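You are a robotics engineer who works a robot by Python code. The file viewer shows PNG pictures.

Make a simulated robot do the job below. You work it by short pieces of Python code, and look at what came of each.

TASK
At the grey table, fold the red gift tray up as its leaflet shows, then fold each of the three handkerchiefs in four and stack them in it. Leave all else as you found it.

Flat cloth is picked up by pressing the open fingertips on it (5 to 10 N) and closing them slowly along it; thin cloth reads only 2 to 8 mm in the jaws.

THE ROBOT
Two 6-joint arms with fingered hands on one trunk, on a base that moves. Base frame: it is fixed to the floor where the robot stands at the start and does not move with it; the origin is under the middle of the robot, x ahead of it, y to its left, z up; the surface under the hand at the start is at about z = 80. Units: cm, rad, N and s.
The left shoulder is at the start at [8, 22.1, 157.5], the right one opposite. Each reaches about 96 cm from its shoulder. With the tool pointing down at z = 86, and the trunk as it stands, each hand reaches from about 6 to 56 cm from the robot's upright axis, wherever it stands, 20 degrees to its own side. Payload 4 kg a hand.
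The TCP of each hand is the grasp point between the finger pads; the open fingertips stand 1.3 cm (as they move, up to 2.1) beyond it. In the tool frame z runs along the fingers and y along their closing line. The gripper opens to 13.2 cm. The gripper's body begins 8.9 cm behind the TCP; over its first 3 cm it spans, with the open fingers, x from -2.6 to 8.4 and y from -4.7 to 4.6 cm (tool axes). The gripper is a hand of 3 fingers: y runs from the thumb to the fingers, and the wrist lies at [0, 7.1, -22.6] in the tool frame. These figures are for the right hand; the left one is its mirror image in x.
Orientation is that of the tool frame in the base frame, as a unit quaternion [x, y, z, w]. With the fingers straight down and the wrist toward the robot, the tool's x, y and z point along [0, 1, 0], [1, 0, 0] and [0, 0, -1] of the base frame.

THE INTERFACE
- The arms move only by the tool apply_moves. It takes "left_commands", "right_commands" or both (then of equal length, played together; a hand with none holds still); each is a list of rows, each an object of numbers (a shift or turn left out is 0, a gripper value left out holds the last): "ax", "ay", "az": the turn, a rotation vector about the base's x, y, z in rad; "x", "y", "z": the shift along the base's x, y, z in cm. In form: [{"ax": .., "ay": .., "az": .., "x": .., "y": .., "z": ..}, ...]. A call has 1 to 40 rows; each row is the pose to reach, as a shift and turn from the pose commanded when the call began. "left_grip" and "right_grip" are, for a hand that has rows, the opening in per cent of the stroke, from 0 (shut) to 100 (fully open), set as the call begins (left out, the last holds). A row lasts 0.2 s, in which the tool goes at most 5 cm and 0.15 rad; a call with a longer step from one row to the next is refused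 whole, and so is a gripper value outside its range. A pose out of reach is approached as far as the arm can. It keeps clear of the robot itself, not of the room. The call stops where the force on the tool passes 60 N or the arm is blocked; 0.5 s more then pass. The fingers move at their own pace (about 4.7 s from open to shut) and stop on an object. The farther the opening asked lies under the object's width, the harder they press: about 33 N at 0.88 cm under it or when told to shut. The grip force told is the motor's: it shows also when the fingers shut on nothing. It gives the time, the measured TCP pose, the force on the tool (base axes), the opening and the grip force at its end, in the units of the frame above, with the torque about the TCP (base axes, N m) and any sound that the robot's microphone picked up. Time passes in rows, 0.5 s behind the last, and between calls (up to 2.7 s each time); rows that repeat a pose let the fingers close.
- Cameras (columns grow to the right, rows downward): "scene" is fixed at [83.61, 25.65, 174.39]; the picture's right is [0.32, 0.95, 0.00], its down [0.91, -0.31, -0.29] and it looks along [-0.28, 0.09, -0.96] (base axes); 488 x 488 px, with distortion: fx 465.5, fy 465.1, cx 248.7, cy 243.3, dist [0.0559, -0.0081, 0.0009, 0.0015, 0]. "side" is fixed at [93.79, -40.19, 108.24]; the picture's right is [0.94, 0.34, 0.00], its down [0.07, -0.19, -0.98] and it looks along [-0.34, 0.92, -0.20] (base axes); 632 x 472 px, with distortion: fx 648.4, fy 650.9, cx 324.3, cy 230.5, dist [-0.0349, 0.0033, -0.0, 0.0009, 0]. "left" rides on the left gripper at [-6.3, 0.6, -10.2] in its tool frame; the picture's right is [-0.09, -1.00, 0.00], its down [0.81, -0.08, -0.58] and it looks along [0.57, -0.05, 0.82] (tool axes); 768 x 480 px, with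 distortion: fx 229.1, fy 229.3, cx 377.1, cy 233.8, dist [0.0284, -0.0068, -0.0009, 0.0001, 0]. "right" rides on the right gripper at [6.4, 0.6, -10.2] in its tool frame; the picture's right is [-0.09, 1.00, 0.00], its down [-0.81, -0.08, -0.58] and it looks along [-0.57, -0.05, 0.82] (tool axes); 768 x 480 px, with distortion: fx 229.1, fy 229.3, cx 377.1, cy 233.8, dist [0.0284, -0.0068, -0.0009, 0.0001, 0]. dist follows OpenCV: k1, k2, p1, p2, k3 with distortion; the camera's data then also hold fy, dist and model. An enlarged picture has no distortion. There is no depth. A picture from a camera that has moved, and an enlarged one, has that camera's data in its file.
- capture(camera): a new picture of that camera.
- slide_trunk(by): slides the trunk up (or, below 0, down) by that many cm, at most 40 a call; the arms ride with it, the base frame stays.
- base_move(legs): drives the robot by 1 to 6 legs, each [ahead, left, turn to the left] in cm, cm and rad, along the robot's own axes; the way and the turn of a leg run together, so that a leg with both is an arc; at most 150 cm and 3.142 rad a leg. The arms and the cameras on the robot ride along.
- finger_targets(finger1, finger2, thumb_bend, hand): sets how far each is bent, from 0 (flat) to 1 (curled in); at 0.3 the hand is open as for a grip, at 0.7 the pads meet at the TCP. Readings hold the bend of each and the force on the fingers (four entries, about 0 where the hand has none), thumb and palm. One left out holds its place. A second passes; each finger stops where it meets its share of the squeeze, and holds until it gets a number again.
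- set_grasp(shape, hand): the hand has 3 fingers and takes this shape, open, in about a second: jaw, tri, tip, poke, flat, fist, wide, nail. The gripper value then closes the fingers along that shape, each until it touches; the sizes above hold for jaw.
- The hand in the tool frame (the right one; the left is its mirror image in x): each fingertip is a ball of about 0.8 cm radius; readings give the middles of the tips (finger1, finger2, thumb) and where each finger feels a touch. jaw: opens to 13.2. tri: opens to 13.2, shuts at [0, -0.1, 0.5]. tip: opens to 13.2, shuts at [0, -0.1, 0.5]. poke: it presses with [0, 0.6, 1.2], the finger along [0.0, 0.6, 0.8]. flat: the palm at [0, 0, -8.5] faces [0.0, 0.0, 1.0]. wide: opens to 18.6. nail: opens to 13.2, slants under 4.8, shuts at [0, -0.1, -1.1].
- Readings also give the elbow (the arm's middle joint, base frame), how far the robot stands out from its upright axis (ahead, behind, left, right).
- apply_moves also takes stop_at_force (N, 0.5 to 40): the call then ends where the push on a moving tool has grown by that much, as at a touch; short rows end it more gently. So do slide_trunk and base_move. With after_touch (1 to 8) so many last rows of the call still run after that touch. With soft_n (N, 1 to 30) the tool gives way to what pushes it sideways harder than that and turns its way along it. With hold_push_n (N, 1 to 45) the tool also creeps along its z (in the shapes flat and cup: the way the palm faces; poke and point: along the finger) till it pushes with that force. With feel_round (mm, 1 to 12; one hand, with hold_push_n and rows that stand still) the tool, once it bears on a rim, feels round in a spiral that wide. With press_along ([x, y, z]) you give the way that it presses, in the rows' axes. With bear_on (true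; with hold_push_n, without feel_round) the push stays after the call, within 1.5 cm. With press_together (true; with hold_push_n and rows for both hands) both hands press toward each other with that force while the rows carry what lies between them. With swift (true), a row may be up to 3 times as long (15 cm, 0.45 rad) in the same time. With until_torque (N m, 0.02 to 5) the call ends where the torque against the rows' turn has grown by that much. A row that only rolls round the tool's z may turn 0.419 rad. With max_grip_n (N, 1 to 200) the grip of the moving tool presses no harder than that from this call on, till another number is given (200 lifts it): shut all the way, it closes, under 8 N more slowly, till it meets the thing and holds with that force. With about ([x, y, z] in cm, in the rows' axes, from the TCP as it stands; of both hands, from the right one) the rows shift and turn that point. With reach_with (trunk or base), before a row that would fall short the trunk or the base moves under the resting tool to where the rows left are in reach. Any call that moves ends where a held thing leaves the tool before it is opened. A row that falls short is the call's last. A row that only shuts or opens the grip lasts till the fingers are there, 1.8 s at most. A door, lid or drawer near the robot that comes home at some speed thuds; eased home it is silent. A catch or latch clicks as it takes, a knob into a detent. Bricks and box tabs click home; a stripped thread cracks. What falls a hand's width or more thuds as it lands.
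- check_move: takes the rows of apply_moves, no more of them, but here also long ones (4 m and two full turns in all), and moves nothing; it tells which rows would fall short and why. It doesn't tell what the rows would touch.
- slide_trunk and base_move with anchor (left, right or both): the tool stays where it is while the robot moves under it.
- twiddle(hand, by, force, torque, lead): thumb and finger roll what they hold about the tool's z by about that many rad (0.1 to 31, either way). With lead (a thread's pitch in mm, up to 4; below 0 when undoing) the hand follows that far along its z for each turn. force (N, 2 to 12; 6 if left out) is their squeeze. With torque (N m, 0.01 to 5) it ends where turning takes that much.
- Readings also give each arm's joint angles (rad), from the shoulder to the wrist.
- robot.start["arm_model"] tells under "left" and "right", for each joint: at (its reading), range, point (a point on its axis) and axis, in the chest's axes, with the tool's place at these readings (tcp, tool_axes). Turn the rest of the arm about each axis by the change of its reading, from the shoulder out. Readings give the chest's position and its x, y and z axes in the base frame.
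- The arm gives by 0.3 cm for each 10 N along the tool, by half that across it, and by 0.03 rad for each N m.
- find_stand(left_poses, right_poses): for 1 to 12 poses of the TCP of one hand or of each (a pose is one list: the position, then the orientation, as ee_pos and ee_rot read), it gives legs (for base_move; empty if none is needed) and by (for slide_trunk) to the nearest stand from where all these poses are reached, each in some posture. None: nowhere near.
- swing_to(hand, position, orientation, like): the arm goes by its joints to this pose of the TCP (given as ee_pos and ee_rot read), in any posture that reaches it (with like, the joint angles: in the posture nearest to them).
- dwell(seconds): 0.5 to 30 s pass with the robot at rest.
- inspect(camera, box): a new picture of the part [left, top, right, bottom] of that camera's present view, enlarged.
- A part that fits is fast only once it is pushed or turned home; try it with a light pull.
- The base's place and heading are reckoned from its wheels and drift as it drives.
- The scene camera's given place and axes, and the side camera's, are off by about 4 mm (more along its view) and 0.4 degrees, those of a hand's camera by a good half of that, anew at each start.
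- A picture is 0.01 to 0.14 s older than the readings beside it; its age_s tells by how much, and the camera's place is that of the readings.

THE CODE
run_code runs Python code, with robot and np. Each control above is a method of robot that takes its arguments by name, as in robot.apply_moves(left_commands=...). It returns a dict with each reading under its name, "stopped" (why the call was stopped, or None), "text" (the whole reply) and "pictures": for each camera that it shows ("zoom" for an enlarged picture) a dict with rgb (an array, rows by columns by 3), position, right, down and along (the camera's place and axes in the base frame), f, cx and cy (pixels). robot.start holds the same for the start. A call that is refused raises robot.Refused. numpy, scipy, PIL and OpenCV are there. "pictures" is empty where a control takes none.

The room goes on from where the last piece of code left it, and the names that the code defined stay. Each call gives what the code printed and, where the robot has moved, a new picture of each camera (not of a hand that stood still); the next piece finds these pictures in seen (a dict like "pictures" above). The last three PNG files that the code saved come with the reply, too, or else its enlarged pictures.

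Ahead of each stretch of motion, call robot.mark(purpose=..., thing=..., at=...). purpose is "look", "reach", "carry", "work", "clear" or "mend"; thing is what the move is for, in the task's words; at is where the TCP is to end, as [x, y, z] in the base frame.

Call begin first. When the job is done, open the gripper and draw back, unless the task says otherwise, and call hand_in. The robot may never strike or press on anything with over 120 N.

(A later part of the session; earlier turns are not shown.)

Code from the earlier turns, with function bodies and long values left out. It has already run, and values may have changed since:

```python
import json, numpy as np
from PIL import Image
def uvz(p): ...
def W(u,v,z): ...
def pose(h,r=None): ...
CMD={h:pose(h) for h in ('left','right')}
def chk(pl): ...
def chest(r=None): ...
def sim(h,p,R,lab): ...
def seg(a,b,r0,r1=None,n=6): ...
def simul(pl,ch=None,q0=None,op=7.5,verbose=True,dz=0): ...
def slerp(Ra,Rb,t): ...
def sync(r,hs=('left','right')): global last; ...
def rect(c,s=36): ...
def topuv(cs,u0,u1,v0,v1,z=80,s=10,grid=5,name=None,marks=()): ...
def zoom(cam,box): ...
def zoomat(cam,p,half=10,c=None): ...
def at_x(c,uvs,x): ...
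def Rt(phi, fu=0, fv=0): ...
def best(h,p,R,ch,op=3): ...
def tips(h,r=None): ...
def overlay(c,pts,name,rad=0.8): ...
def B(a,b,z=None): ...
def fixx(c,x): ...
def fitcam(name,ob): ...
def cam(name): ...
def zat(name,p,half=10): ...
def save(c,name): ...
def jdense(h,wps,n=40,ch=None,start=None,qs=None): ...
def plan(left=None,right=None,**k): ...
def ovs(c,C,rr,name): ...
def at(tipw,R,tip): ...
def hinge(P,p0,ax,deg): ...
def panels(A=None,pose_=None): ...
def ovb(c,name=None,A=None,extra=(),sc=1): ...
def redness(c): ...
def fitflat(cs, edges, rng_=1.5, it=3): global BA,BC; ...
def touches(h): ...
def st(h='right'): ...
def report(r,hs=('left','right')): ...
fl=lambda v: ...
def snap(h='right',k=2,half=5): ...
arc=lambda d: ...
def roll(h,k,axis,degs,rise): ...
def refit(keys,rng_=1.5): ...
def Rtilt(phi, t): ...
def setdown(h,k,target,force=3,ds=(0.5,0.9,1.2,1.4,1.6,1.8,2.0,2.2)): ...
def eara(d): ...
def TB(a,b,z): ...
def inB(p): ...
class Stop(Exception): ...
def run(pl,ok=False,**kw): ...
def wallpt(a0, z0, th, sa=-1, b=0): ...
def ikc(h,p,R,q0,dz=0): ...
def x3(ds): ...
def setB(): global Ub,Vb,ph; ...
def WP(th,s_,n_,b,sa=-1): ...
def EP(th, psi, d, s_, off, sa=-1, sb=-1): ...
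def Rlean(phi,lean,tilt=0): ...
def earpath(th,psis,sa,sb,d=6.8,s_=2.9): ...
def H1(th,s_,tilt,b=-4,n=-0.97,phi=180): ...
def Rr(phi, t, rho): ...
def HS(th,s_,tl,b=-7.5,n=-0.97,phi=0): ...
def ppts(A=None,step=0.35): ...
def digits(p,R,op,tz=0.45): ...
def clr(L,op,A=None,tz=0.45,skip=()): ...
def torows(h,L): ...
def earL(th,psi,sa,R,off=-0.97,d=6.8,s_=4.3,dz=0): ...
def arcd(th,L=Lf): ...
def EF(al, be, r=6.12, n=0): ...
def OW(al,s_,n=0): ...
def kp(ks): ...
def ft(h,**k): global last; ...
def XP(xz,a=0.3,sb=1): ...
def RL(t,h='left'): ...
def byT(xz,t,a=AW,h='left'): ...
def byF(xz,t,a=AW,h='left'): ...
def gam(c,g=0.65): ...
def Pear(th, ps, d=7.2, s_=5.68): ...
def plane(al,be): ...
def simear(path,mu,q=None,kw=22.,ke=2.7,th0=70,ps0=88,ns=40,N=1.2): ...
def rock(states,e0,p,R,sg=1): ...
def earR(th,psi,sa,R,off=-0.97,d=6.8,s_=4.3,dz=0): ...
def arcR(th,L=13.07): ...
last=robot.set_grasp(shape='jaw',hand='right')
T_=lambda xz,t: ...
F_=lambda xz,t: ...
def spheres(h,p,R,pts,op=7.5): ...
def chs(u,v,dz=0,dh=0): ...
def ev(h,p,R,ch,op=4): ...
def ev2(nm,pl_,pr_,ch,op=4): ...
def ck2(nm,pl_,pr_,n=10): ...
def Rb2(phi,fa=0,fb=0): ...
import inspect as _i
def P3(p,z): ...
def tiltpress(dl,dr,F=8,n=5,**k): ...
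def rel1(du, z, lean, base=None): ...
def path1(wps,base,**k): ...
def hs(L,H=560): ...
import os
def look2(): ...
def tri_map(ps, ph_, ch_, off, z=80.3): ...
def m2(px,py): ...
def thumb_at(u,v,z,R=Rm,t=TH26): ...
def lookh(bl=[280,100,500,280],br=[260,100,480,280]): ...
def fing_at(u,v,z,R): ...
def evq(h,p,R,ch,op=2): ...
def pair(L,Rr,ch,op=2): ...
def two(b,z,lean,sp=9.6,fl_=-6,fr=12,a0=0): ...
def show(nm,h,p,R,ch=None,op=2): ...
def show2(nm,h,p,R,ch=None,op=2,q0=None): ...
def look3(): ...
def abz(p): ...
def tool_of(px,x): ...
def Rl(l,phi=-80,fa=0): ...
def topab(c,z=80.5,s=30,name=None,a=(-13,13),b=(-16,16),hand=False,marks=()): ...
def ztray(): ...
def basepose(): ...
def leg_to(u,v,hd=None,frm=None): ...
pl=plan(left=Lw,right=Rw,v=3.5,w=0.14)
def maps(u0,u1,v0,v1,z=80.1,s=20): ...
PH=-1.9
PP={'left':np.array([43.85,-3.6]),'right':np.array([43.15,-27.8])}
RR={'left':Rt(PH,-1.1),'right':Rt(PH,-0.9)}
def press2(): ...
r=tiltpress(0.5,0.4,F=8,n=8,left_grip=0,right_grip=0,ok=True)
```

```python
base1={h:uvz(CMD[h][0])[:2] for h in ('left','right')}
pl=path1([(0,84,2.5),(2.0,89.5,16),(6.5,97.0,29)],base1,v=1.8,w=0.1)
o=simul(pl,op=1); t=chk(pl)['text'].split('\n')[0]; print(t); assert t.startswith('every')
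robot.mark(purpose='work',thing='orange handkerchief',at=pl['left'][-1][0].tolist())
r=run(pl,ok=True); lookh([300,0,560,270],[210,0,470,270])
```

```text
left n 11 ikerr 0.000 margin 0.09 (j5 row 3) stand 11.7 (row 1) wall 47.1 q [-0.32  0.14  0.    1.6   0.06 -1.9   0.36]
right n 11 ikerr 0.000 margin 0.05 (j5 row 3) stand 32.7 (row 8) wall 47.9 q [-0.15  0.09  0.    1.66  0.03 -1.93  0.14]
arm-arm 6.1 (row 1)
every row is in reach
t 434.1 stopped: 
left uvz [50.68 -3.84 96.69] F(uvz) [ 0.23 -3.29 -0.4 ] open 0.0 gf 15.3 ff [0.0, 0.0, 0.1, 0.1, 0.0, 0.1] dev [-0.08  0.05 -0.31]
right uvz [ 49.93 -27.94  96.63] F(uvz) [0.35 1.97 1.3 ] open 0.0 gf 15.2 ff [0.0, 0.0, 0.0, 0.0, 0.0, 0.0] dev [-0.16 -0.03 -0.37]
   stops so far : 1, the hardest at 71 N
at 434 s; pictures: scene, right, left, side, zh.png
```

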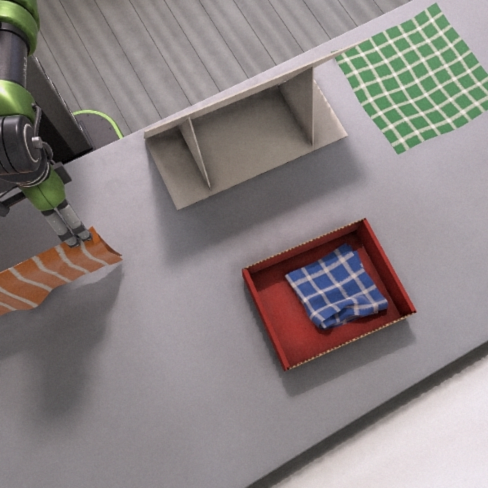

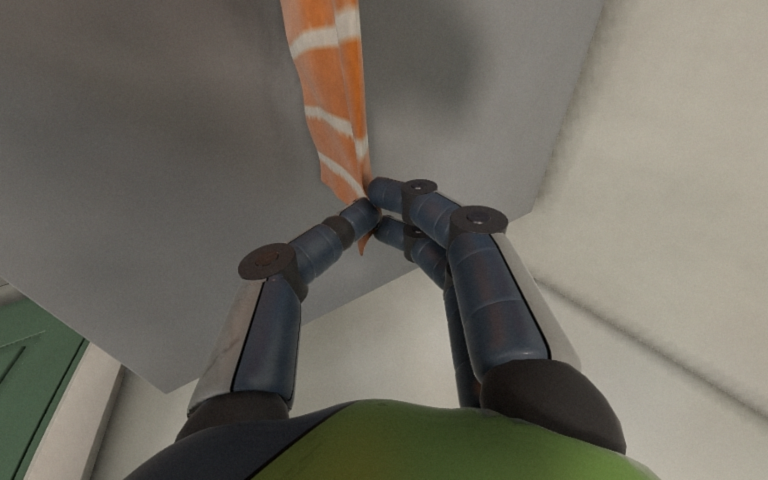

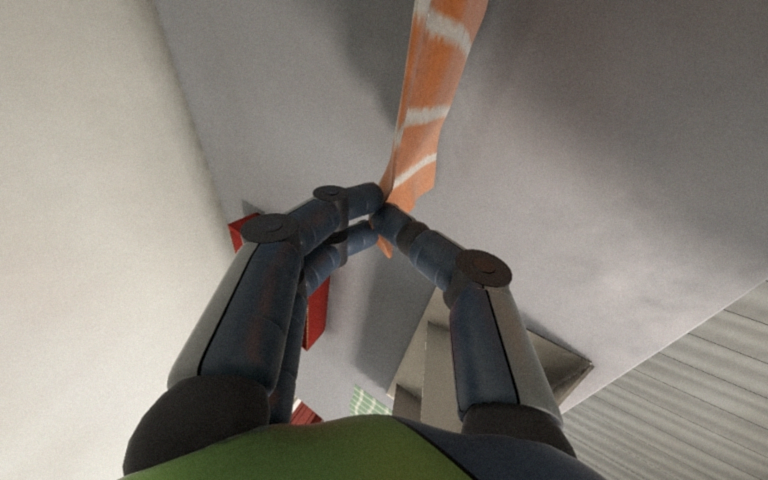

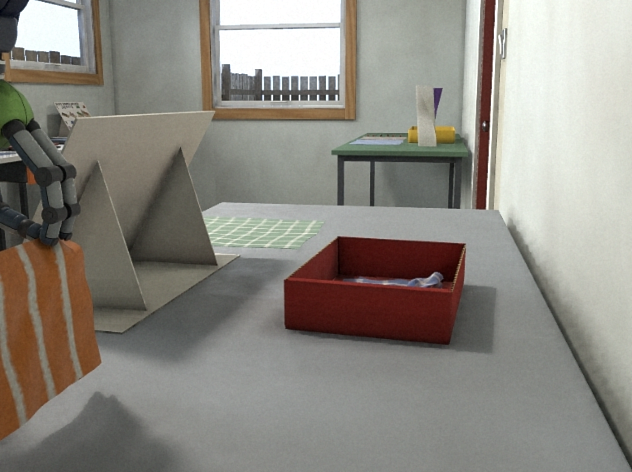

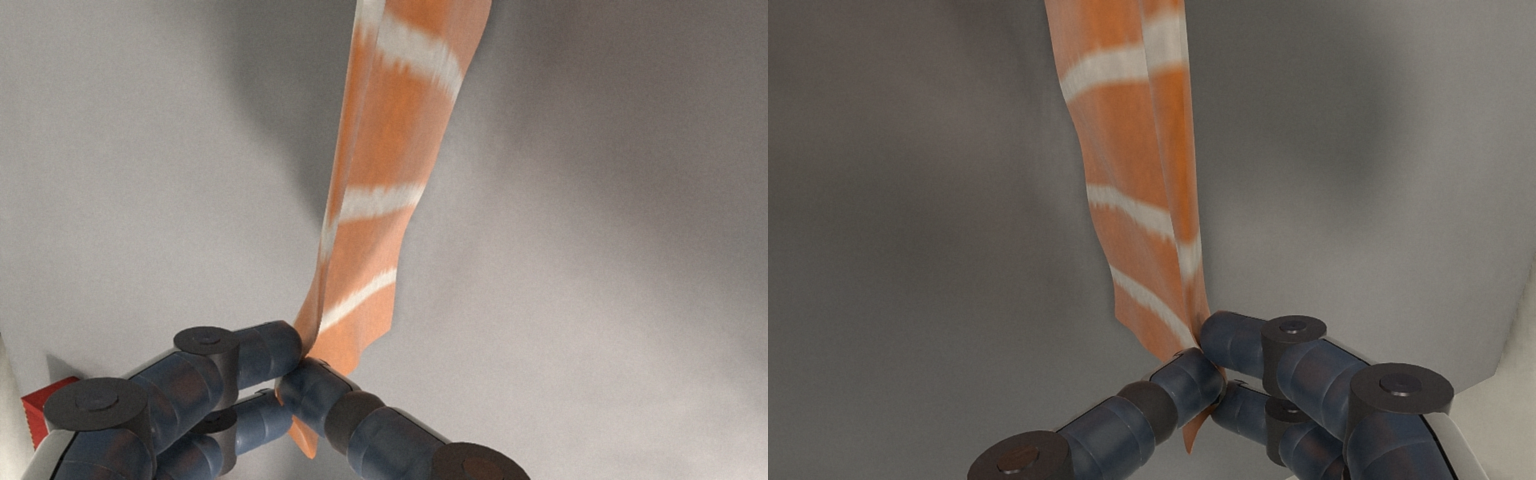

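```python
def lay1(du0,z0=96.7,thing='orange handkerchief'):
    global base1
    for h in ('left','right'): CMD[h]=pose(h)
    d=np.array([np.cos(np.radians(PH)),np.sin(np.radians(PH))])
    base1={h:uvz(CMD[h][0])[:2]-du0*d for h in ('left','right')}
    k=du0-6
    pl=path1([(4.6+k,94.7,28),(1.2+k,93.2,27),(-3.2+k,89.0,27),(-6.6+k,85.0,27),(-8.0+k,83.3,27)],base1,v=1.5,w=0.1)
    o=simul(pl,op=1); t=chk(pl)['text'].split('\n')[0]; print(t); assert t.startswith('every')
    robot.mark(purpose='work',thing=thing,at=pl['left'][-1][0].tolist())
    r=run(pl,ok=True)
    if r['stopped']: return
    pl=path1([(-9.8+k,83.6,24),(-10.5+k,84.2,20)],base1,v=0.9,w=0.1)
    pl={h:[CMD[h]]*3+pl[h] for h in pl}
    robot.mark(purpose='clear',thing=thing,at=pl['left'][-1][0].tolist())
    r=run(pl,ok=True,left_grip=24,right_grip=24); st('left'); st('right')
lay1(6.5); maps(26,56,-34,5); lookh([260,0,540,300],[230,0,510,300])
```

```text
left n 15 ikerr 0.000 margin 0.12 (j5 row 0) stand 12.9 (row 0) wall 50.2 q [-0.46 -0.15  0.    1.52  0.1  -1.56  0.47]
right n 15 ikerr 0.000 margin 0.10 (j5 row 0) stand 32.7 (row 3) wall 51.0 q [-0.23 -0.22  0.    1.58  0.04 -1.57  0.21]
arm-arm 6.1 (row 9)
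every row is in reach
t 441.0 stopped: 
left uvz [36.64 -3.35 83.32] F(uvz) [ 0.3 -2.9  0.3] open 0.0 gf 14.9 ff [0.0, 0.0, 0.0, 0.0, 0.1, 0.0] dev [-0.05  0.03  0.02]
right uvz [ 35.94 -27.44  83.32] F(uvz) [0.69 1.6  1.9 ] open 0.0 gf 14.9 ff [0.0, 0.0, 0.0, 0.0, 0.0, 0.0] dev [-0.01  0.04  0.02]
   stops so far : 1, the hardest at 71 N
t 444.5 stopped: 
left uvz [34.19 -3.23 84.26] F(uvz) [ 0.87 -1.37 -0.5 ] open 3.18 gf 0.1 ff [0.0, 0.0, 0.1, 0.1, 0.0, 0.1] dev [0.   0.06 0.06]
right uvz [ 33.35 -27.47  84.2 ] F(uvz) [ 1.01 -0.59  1.1 ] open 3.24 gf 0.1 ff [0.0, 0.0, 0.0, 0.0, 0.0, 0.0] dev [-0.09 -0.08  0.  ]
   stops so far : 1, the hardest at 71 N
   tips [[36.62, -4.4, 84.67], [36.64, -2.04, 84.63], [31.98, -3.23, 83.04]] touch [] other F [ 1.01 -0.59  1.1 ]
   tips [[35.79, -26.33, 84.59], [35.75, -28.68, 84.57], [31.19, -27.42, 82.97]] touch [] other F [ 0.87 -1.37 -0.5 ]
at 445 s; pictures: scene, right, left, side, maps.png, zh.png
```

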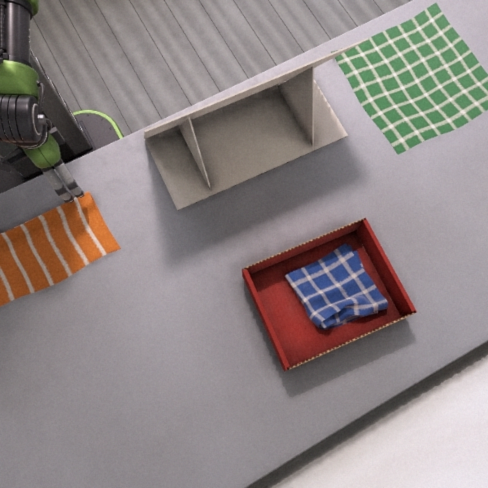

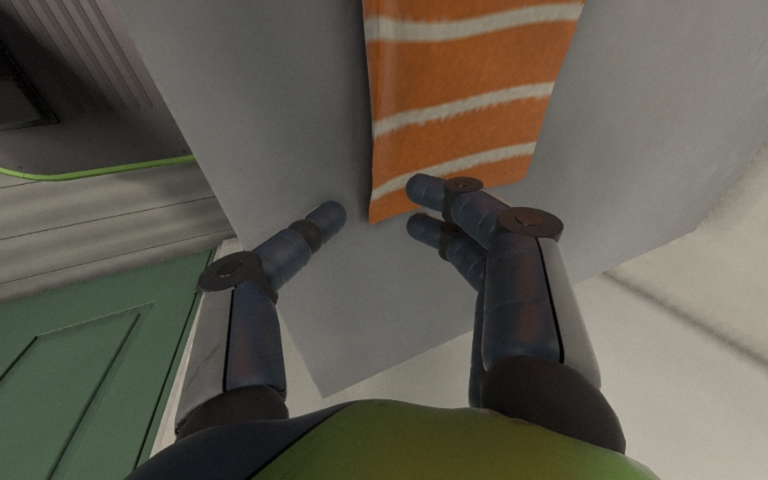

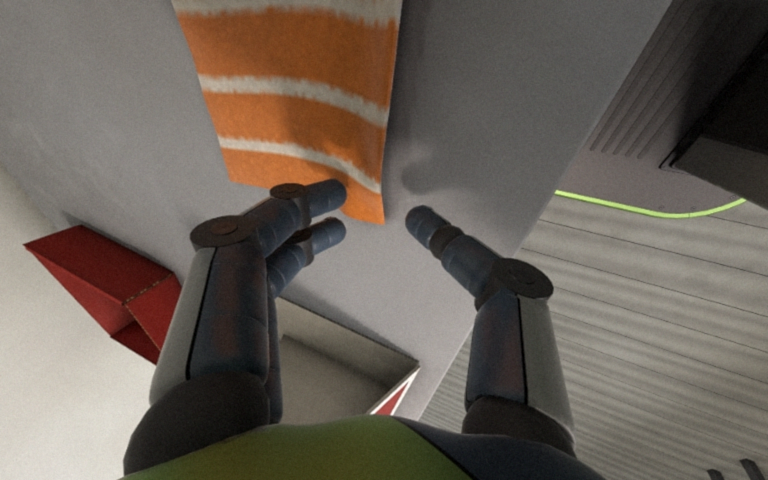

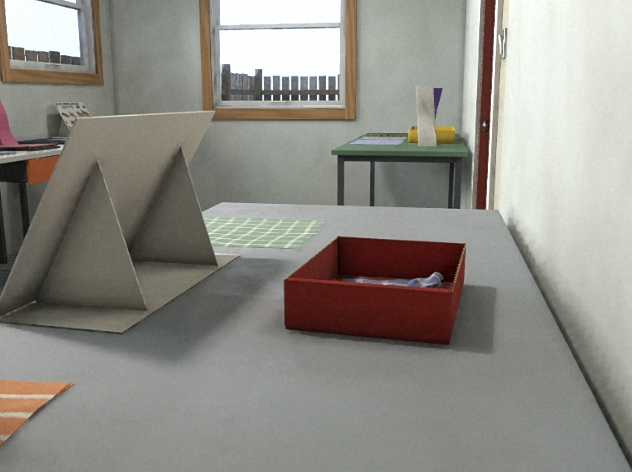

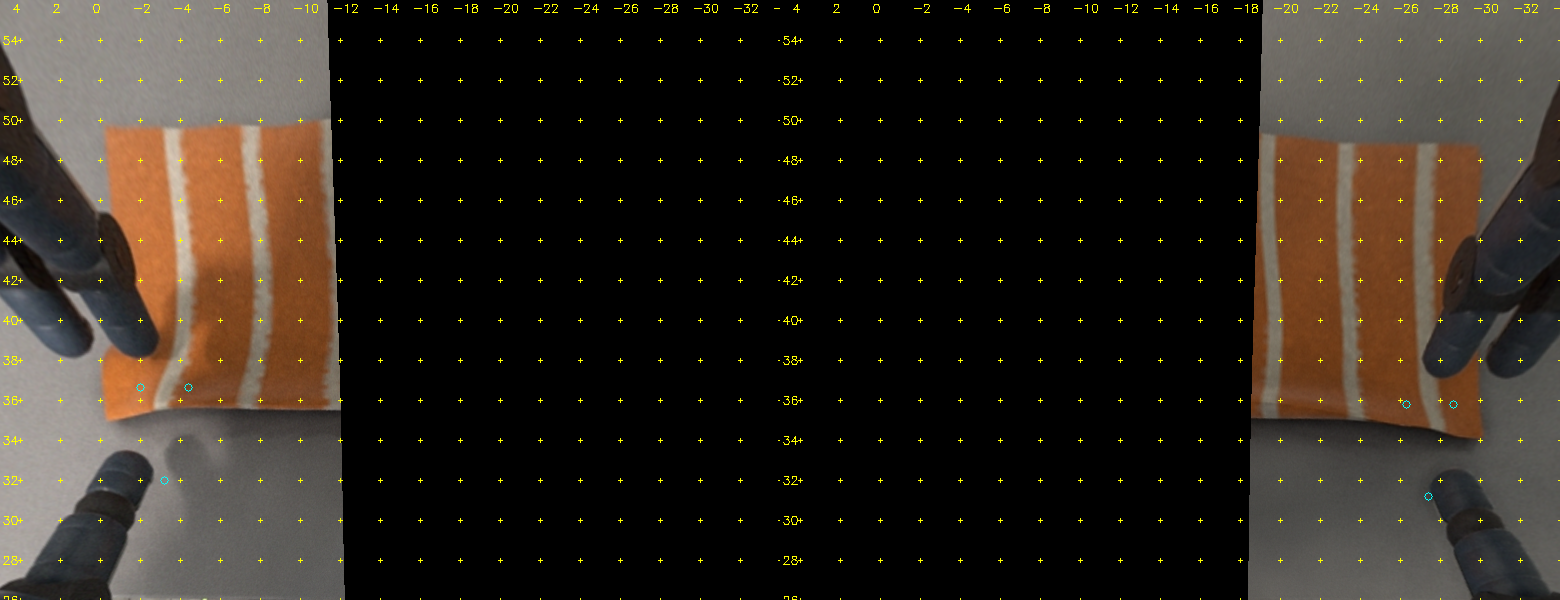

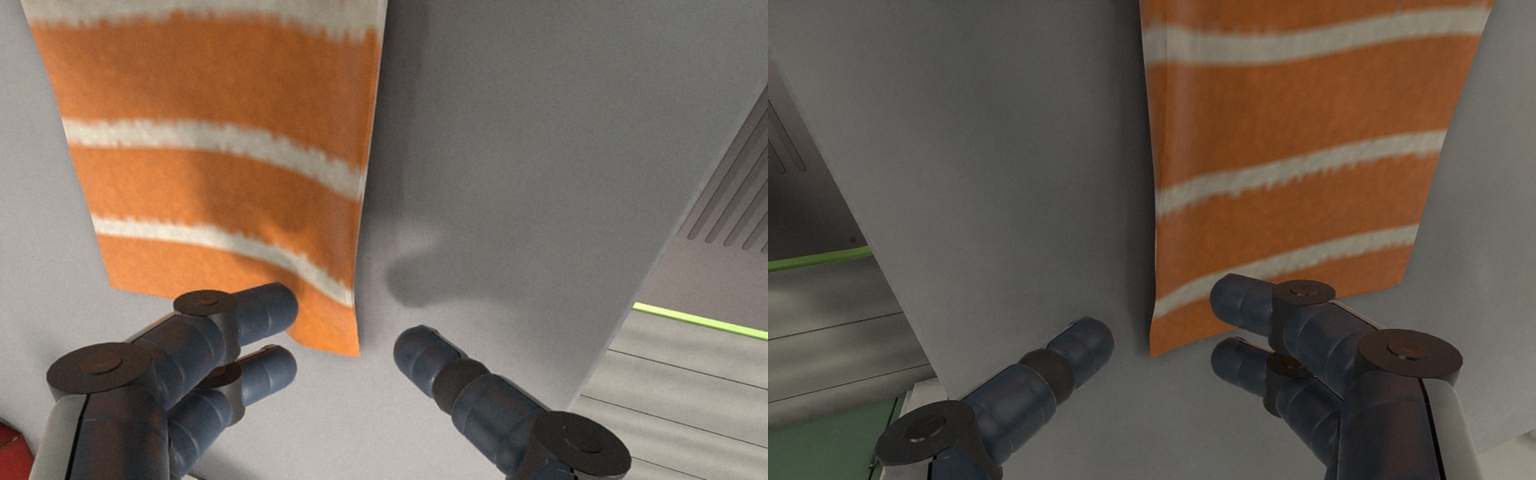

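```python
Lw=[(W(35.5,-4.5,86.5),Rt(-12,19)),(W(39,-9,87.3),Rt(-50,12)),(W(42,-14.6,86.5),Rt(-86,2)),(W(42.2,-15.1,85.5),Rt(-91.7,0,1.3))]
Rw=[(W(34,-29.5,86.8),Rt(-4,20)),(W(36,-35,90),Rt(-10,22)),(W(38,-39,92),Rt(-15,24)),(W(38.5,-40,92.5),Rt(-16,24))]
pl=plan(left=Lw,right=Rw,v=2.8,w=0.14)
o=simul(pl,op=3); t=chk(pl)['text'].split('\n')[0]; print(t)
ev2('pinch',(W(42.2,-15.1,81.3),Rt(-91.7,0,1.3)),pl['right'][-1],chest(),op=3)
ev2('lift',(W(43,-13,103),Rt(-91.7,8,10)),pl['right'][-1],chest(),op=3)
```

```text
left n 14 ikerr 0.000 margin 0.05 (j5 row 6) stand 14.7 (row 0) wall 56.0 q [-0.7   0.41  0.    0.86 -0.51 -1.75 -0.81]
right n 14 ikerr 0.000 margin 0.08 (j5 row 13) stand 33.9 (row 0) wall 60.6 q [ 0.24 -0.16  0.    1.8   0.09 -1.92 -0.03]
arm-arm 6.4 (row 0)
every row is in reach
   pinch l[e0.00 j4 0.51 mg 0.45(j5) cl 25] r[e0.00 j4 1.80 mg 0.08(j5) cl 46] aa 5.9
   lift l[e0.00 j4 1.49 mg -0.19(j5) cl 23] r[e0.00 j4 1.80 mg 0.08(j5) cl 46] aa 10.8
at 445 s; pictures: scene, side
```

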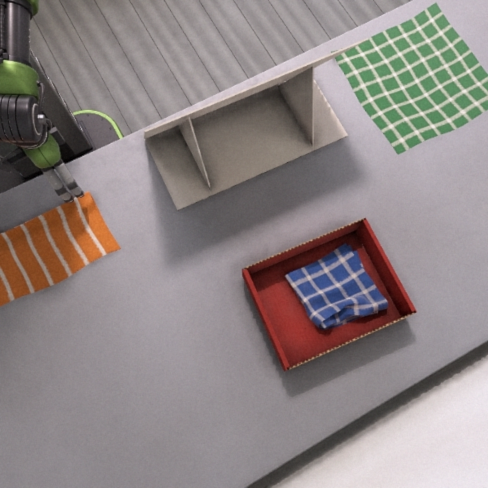

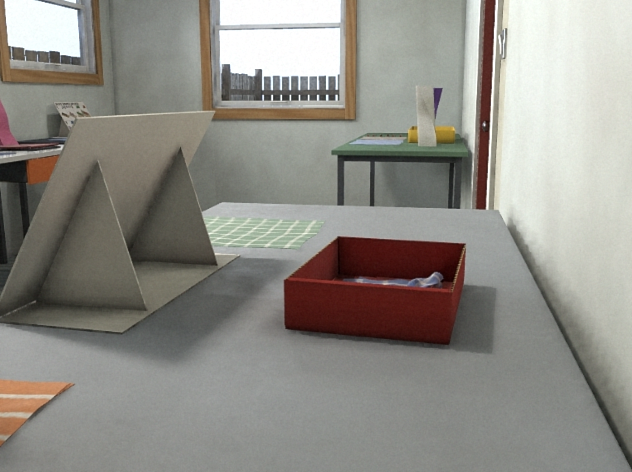

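```python
robot.mark(purpose='reach',thing='orange handkerchief',at=pl['left'][-1][0].tolist())
r=run(pl,left_grip=26,right_grip=24)
topuv(cam('left'),30,56,-34,4,z=80.3,s=32,grid=2,name='t2.png',marks=[uvz(t)[:2] for t in tips('left')]);
for z,v_,fu,fv in ((86,-15,0,0),(90,-15,3,0),(94,-14,8,0),(97.5,-11,12,0),(97.5,-5,10,0),(97.5,0,8,5),(97.5,-11,10,-8)):
    show('z%g v%g fu%g fv%g'%(z,v_,fu,fv),'left',W(43,v_,z),Rt(-91.7,fu,fv))
```

```text
t 448.4 stopped: 
left uvz [ 42.19 -15.11  85.57] F(uvz) [-0.85 -1.37  0.1 ] open 3.39 gf 0.0 ff [0.1, 0.0, 0.0, 0.0, 0.0, 0.1] dev [-0.01 -0.01  0.07]
right uvz [ 38.43 -40.17  92.5 ] F(uvz) [ 0.57 -0.2   1.4 ] open 3.24 gf 0.0 ff [0.0, 0.0, 0.0, 0.0, 0.0, 0.0] dev [-0.07 -0.17  0.  ]
   stops so far : 1, the hardest at 71 N
  z86 v-15 fu0 fv0 e0.000 j4 0.90 mg 0.25(j5) cl 24.1
  z90 v-15 fu3 fv0 e0.000 j4 1.13 mg 0.14(j5) cl 23.8
  z94 v-14 fu8 fv0 e0.000 j4 1.36 mg 0.06(j5) cl 22.8
  z97.5 v-11 fu12 fv0 e0.000 j4 1.57 mg 0.03(j5) cl 19.6
  z97.5 v-5 fu10 fv0 e0.000 j4 1.67 mg 0.07(j5) cl 13.6
  z97.5 v0 fu8 fv5 e0.000 j4 1.69 mg 0.07(j5) cl 9.0
  z97.5 v-11 fu10 fv-8 e0.000 j4 1.64 mg 0.08(j5) cl 18.6
at 448 s; pictures: scene, right, left, side, t2.png
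```

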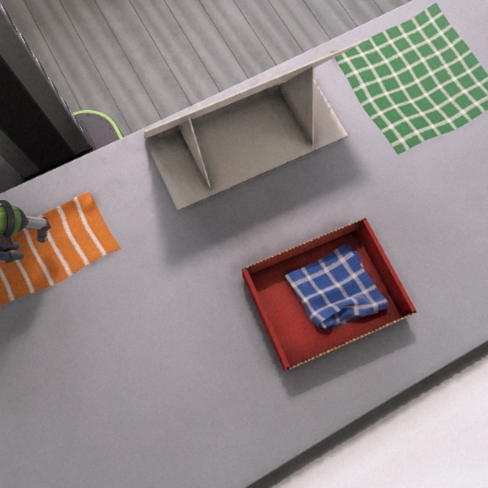

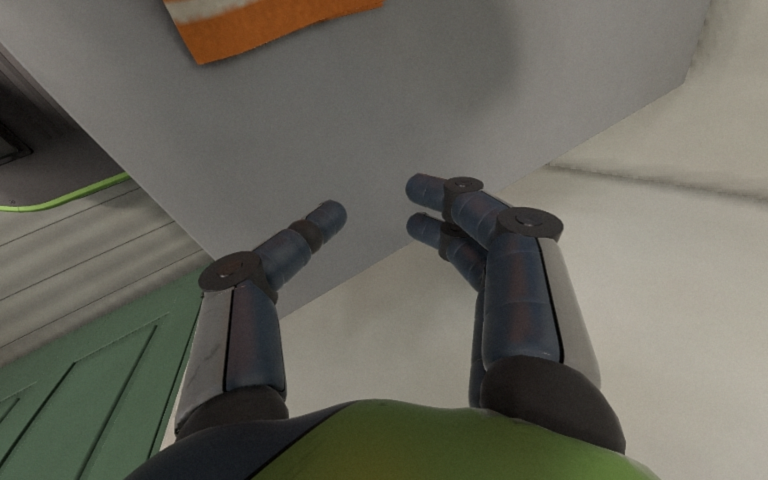

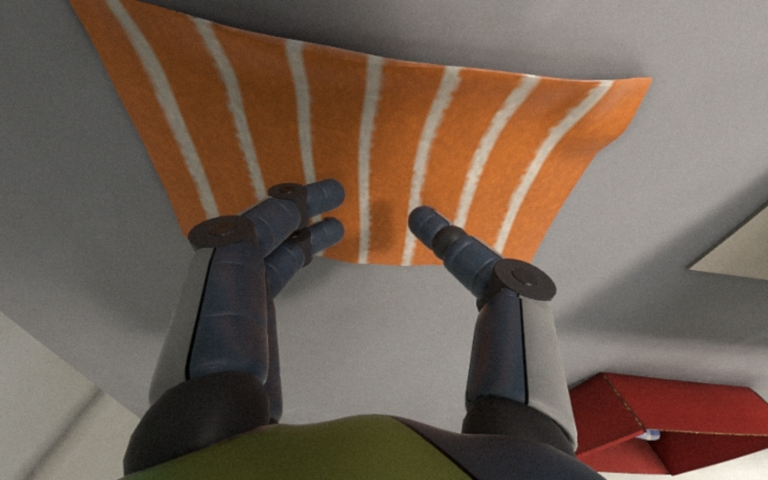

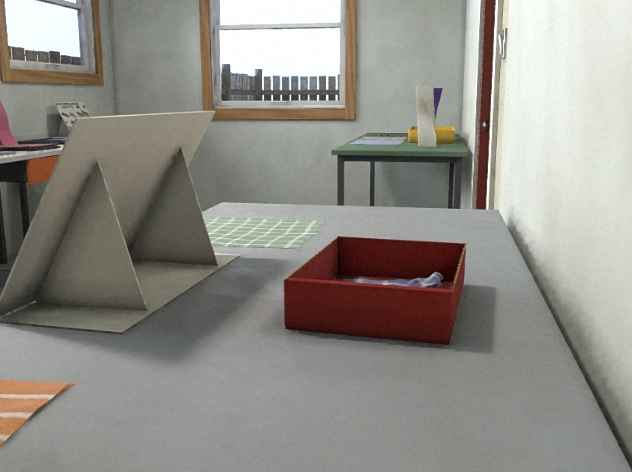

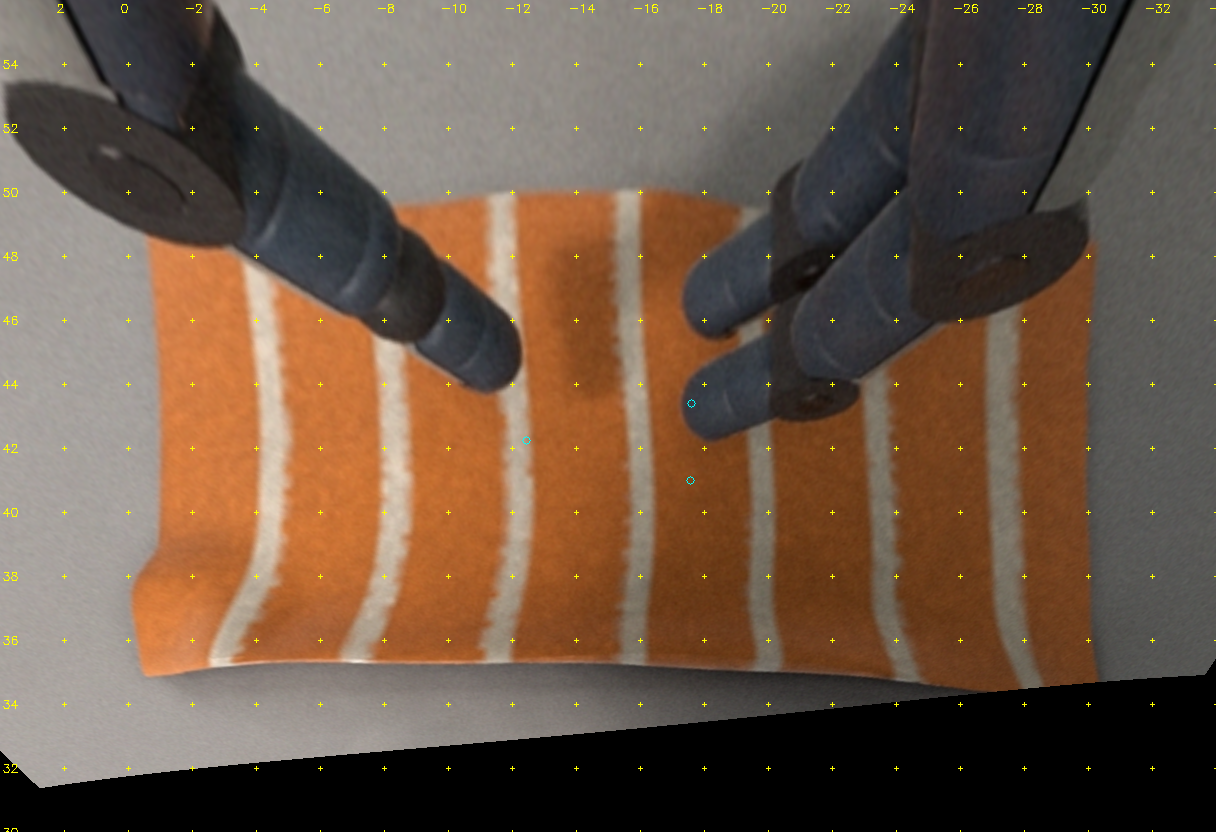

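```python
def pinch1(h,P,R,thing):
    robot.mark(purpose='reach',thing=thing,at=P3(P,81.5).tolist())
    pl=plan(**{h:[(P3(P,83),R),(P3(P,81.8),R)]},v=1.4)
    t=chk({h:pl[h]+[(P3(P,81.1),R)]})['text'].split('\n')[0]; print(t); assert t.startswith('every')
    r=run(pl,quiet=True); m0=(np.array(last[h+'_moment']),np.array(last[h+'_contact_force']))
    r=run({h:[(P3(P,81.62),R)]+[(P3(P,81.5),R)]*4},hold_push_n=8,max_grip_n=15)
    dM=np.array(last[h+'_moment'])-m0[0]; dF=np.array(last[h+'_contact_force'])-m0[1]; cp=(np.cross(dF,dM)/(dF@dF)*100)@CMD[h][1]
    print('dF',uvz(dF),'contact',cp.round(1)); st(h)
    if abs(cp[1])>2.1 or dF[2]<5: print('not closing'); return
    robot.mark(purpose='work',thing=thing,at=P3(P,81.5).tolist())
    d=float(np.clip(-cp[1]*0.3,-0.5,0.5))
    r=tiltpress(d if h=='left' else None,d if h=='right' else None,F=8,n=8,ok=True,**{h+'_grip':0}); st(h)
pinch1('left',np.array([42.1,-15.45]),Rt(-91.5,0,1.5),'orange handkerchief')
topuv(cam('left'),30,56,-34,4,z=80.3,s=32,grid=2,name='t2.png',marks=[uvz(t)[:2] for t in tips('left')]);
```

```text
every row is in reach
t 451.3 stopped: 
left uvz [ 42.15 -15.59  81.52] F(uvz) [-1.35 -0.17  7.1 ] open 3.47 gf 0.0 ff [0.1, 0.1, 0.0, 0.0, 0.1, 0.0] dev [0. 0. 0.]
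   stops so far : 1, the hardest at 71 N
dF [-0.    1.12  7.5 ] contact [-1.   1.8 -0.3]
   tips [[41.01, -17.96, 80.93], [43.35, -17.99, 80.95], [42.18, -12.94, 81.2]] touch [] other F [ 0.56 -0.3   1.2 ]
t 453.8 stopped: 
left uvz [ 42.21 -15.55  81.44] F(uvz) [-1.14 -1.83  5.3 ] open 0.29 gf 14.5 ff [0.0, 0.1, 0.0, 0.0, 0.1, 0.0] dev [0. 0. 0.]
   stops so far : 1, the hardest at 71 N
   tips [[41.0, -16.08, 81.16], [43.36, -15.83, 81.07], [42.17, -14.41, 81.14]] touch [] other F [ 0.5 -0.6  1.5]
at 454 s; pictures: scene, left, side, t2.png
```

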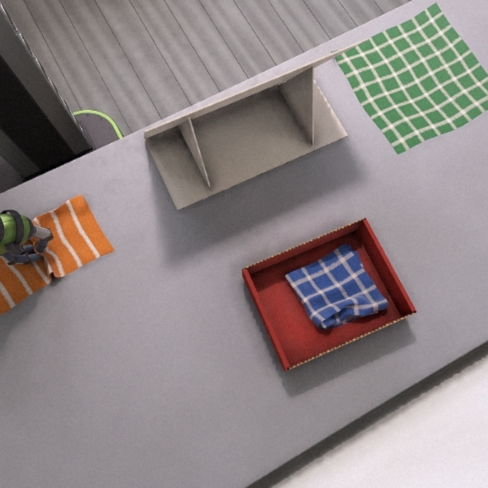

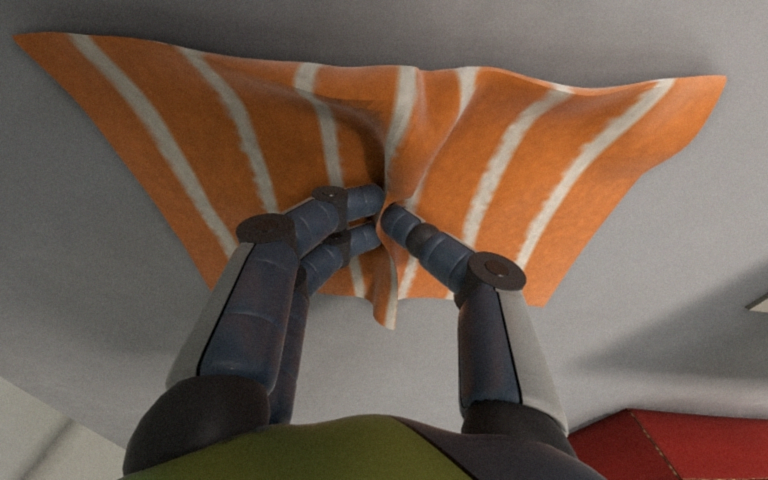

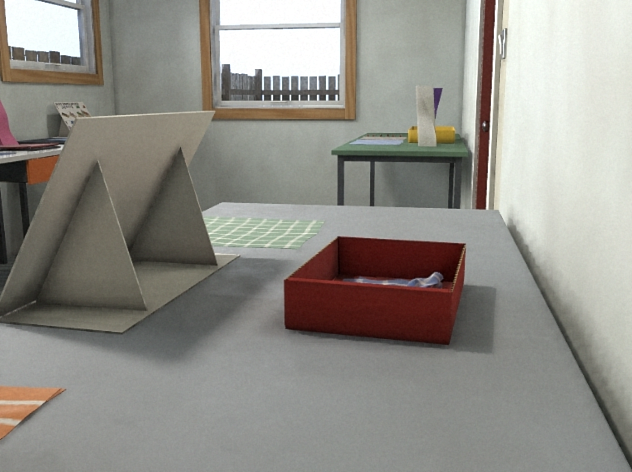

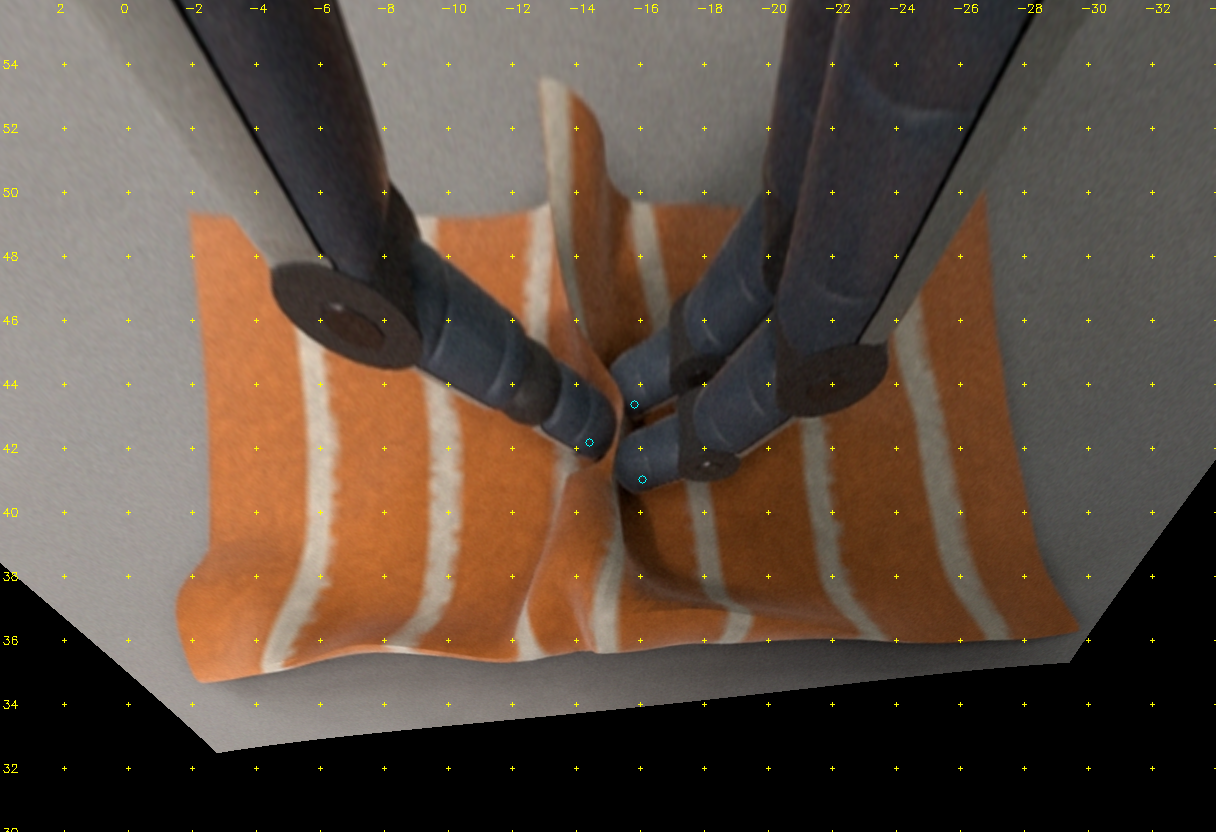

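```python
p=uvz(CMD['left'][0])
pl=plan(left=[(W(p[0],p[1],86),Rt(-91.5,1,1)),(W(p[0]+0.8,p[1]+0.5,93),Rt(-91.5,8,1)),(W(p[0]+4,p[1]+5,98.5),Rt(-91.5,15,3))],v=1.8,w=0.1)
o=simul(pl,op=1); t=chk(pl)['text'].split('\n')[0]; print(t); assert t.startswith('every')
robot.mark(purpose='carry',thing='orange handkerchief',at=pl['left'][-1][0].tolist())
r=run(pl,ok=True); CMD['left']=pose('left')
```

```text
left n 13 ikerr 0.000 margin 0.06 (j5 row 11) stand 19.5 (row 12) wall 54.7 q [-0.66  0.21  0.    1.51 -0.76 -1.95 -1.  ]
arm-arm 5.6 (row 0)
every row is in reach
t 457.0 stopped: 
left uvz [ 46.04 -10.48  98.29] F(uvz) [-1.41 -1.07 -0.3 ] open 0.22 gf 15.1 ff [0.1, 0.0, 0.0, 0.0, 0.0, 0.0] dev [-0.17  0.08 -0.21]
   stops so far : 1, the hardest at 71 N
at 457 s; pictures: scene, left, side
```

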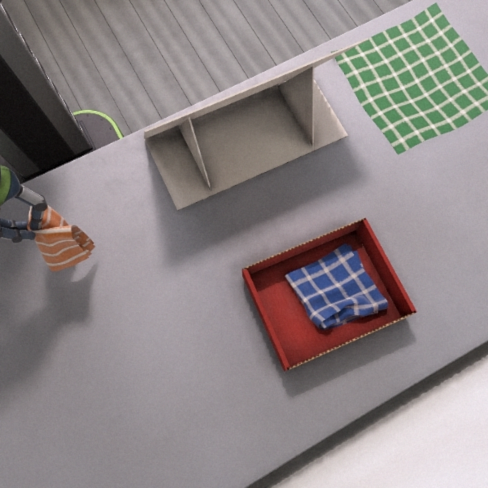

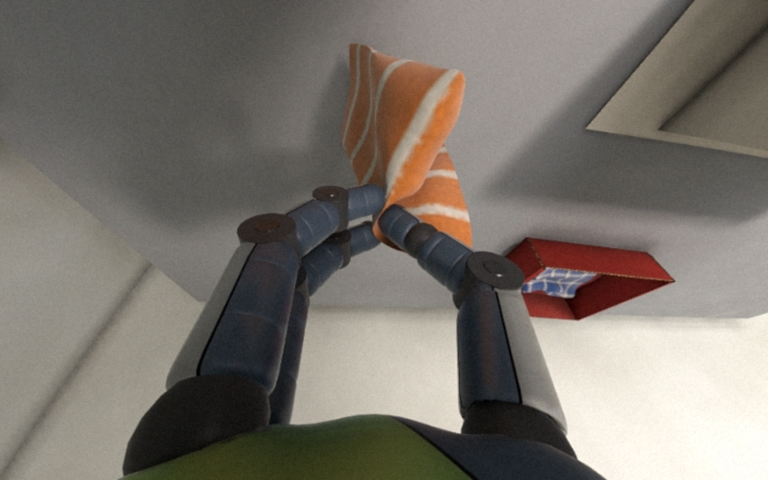

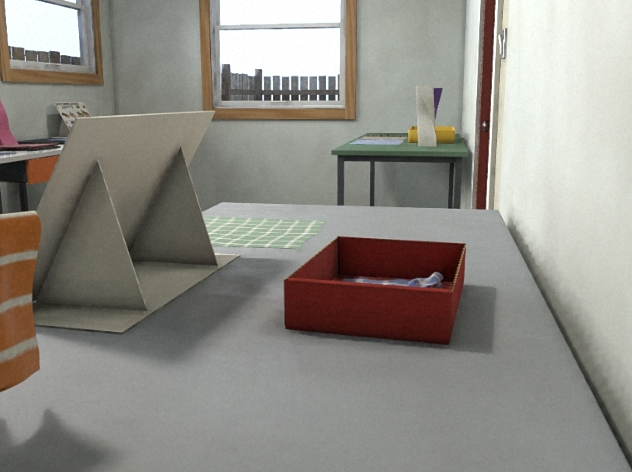

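```python
bu=uvz(np.r_[basepose()[:2],0]); dd=W(27.6-bu[0],-8.3-bu[1],0)
for f in np.linspace(0,1,5):
    ch=chest(); ch=(ch[0]+dd*f,ch[1]); show('drive %.2f'%f,'left',CMD['left'][0]+dd*f,CMD['left'][1],ch)
robot.mark(purpose='carry',thing='orange handkerchief',at=(CMD['left'][0]+dd).tolist())
r=robot.base_move(legs=[leg_to(27.6,-8.3)]); sync(r); report(r); print(basepose(),uvz(np.r_[basepose()[:2],0]))
ovb(cam('left'),'ov.png',sc=1.5);
```

```text
drive 0.00 e0.000 j4 1.51 mg 0.06(j5) cl 19.4
  drive 0.25 e0.000 j4 1.51 mg 0.06(j5) cl 20.1
  drive 0.50 e0.000 j4 1.51 mg 0.06(j5) cl 14.9
  drive 0.75 e0.000 j4 1.51 mg 0.06(j5) cl 10.2
  drive 1.00 e0.000 j4 1.51 mg 0.06(j5) cl 8.6
t 460.1 stopped: 
left uvz [77.55 -8.09 98.27] F(uvz) [-1.21 -1.1  -0.4 ] open 0.22 gf 15.1 ff [0.0, 0.0, 0.1, 0.0, 0.1, 0.0] dev [0. 0. 0.]
right uvz [ 69.88 -37.73  92.48] F(uvz) [ 0.73 -0.44  1.4 ] open 3.24 gf 0.0 ff [0.0, 0.1, 0.0, 0.0, 0.1, 0.1] dev [0. 0. 0.]
   stops so far : 1, the hardest at 71 N
[28.49 -3.48  0.15] [27.44 -8.42  0.  ]
at 460 s; pictures: scene, right, left, side, ov.png
```

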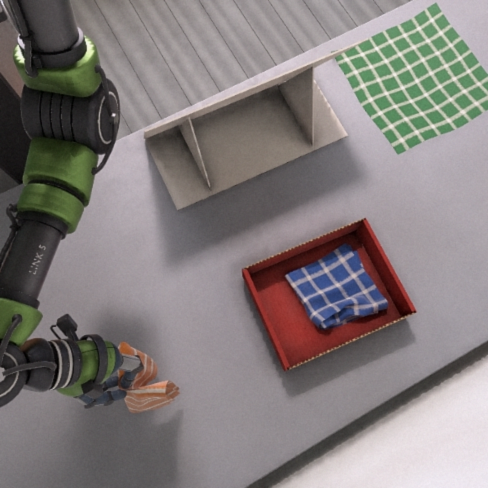

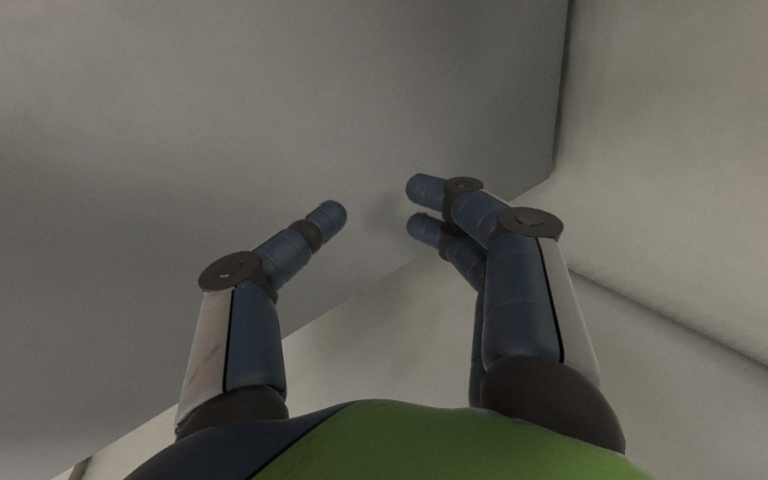

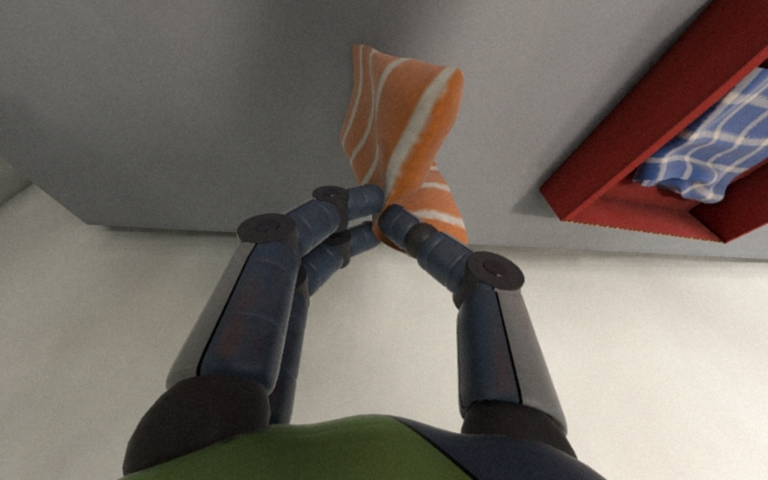

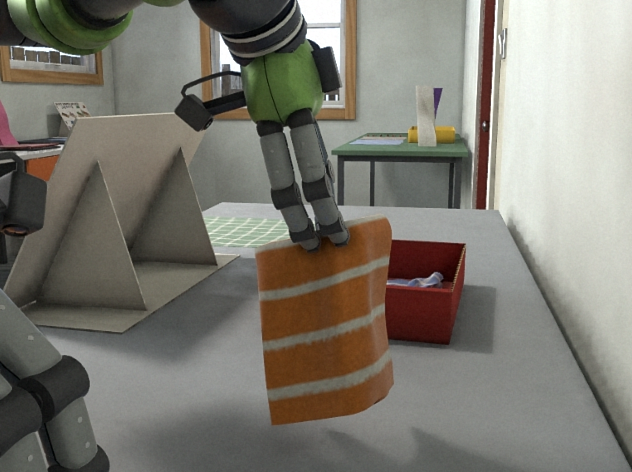

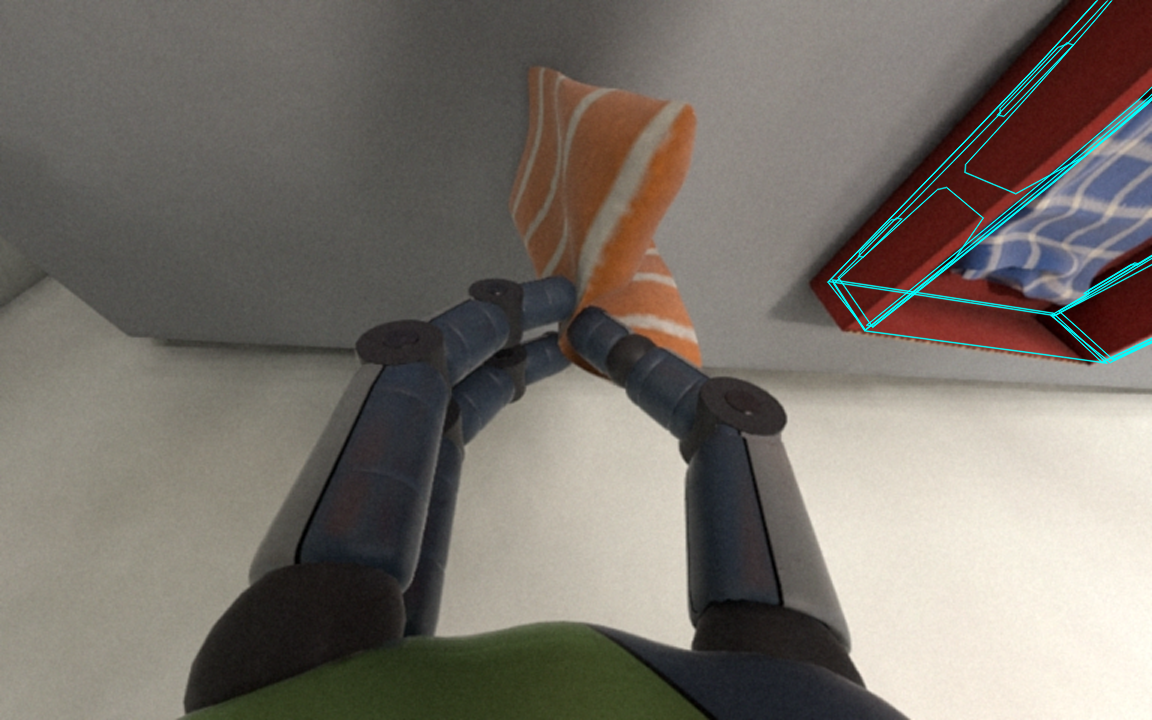

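```python
zl=robot.inspect(camera='left',box=[520,150,768,280])['pictures']['zoom']; zs=ztray()
Image.fromarray(hs([zl['rgb'],zs['rgb']],560)).save('z.png'); print(zl['rgb'].shape,zs['rgb'].shape)
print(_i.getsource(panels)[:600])
```

```text
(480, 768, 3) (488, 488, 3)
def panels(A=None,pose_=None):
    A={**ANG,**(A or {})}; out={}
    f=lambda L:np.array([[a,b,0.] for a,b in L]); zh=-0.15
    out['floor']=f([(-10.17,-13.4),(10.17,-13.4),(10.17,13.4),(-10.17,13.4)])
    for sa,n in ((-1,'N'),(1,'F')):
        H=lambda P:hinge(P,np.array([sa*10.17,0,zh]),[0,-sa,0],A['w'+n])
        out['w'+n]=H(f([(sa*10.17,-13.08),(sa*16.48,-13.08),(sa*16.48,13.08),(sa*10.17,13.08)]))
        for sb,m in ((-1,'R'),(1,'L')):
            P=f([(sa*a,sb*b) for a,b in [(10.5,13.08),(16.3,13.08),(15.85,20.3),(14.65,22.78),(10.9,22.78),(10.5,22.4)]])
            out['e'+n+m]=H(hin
at 463 s; pictures: z.png
```

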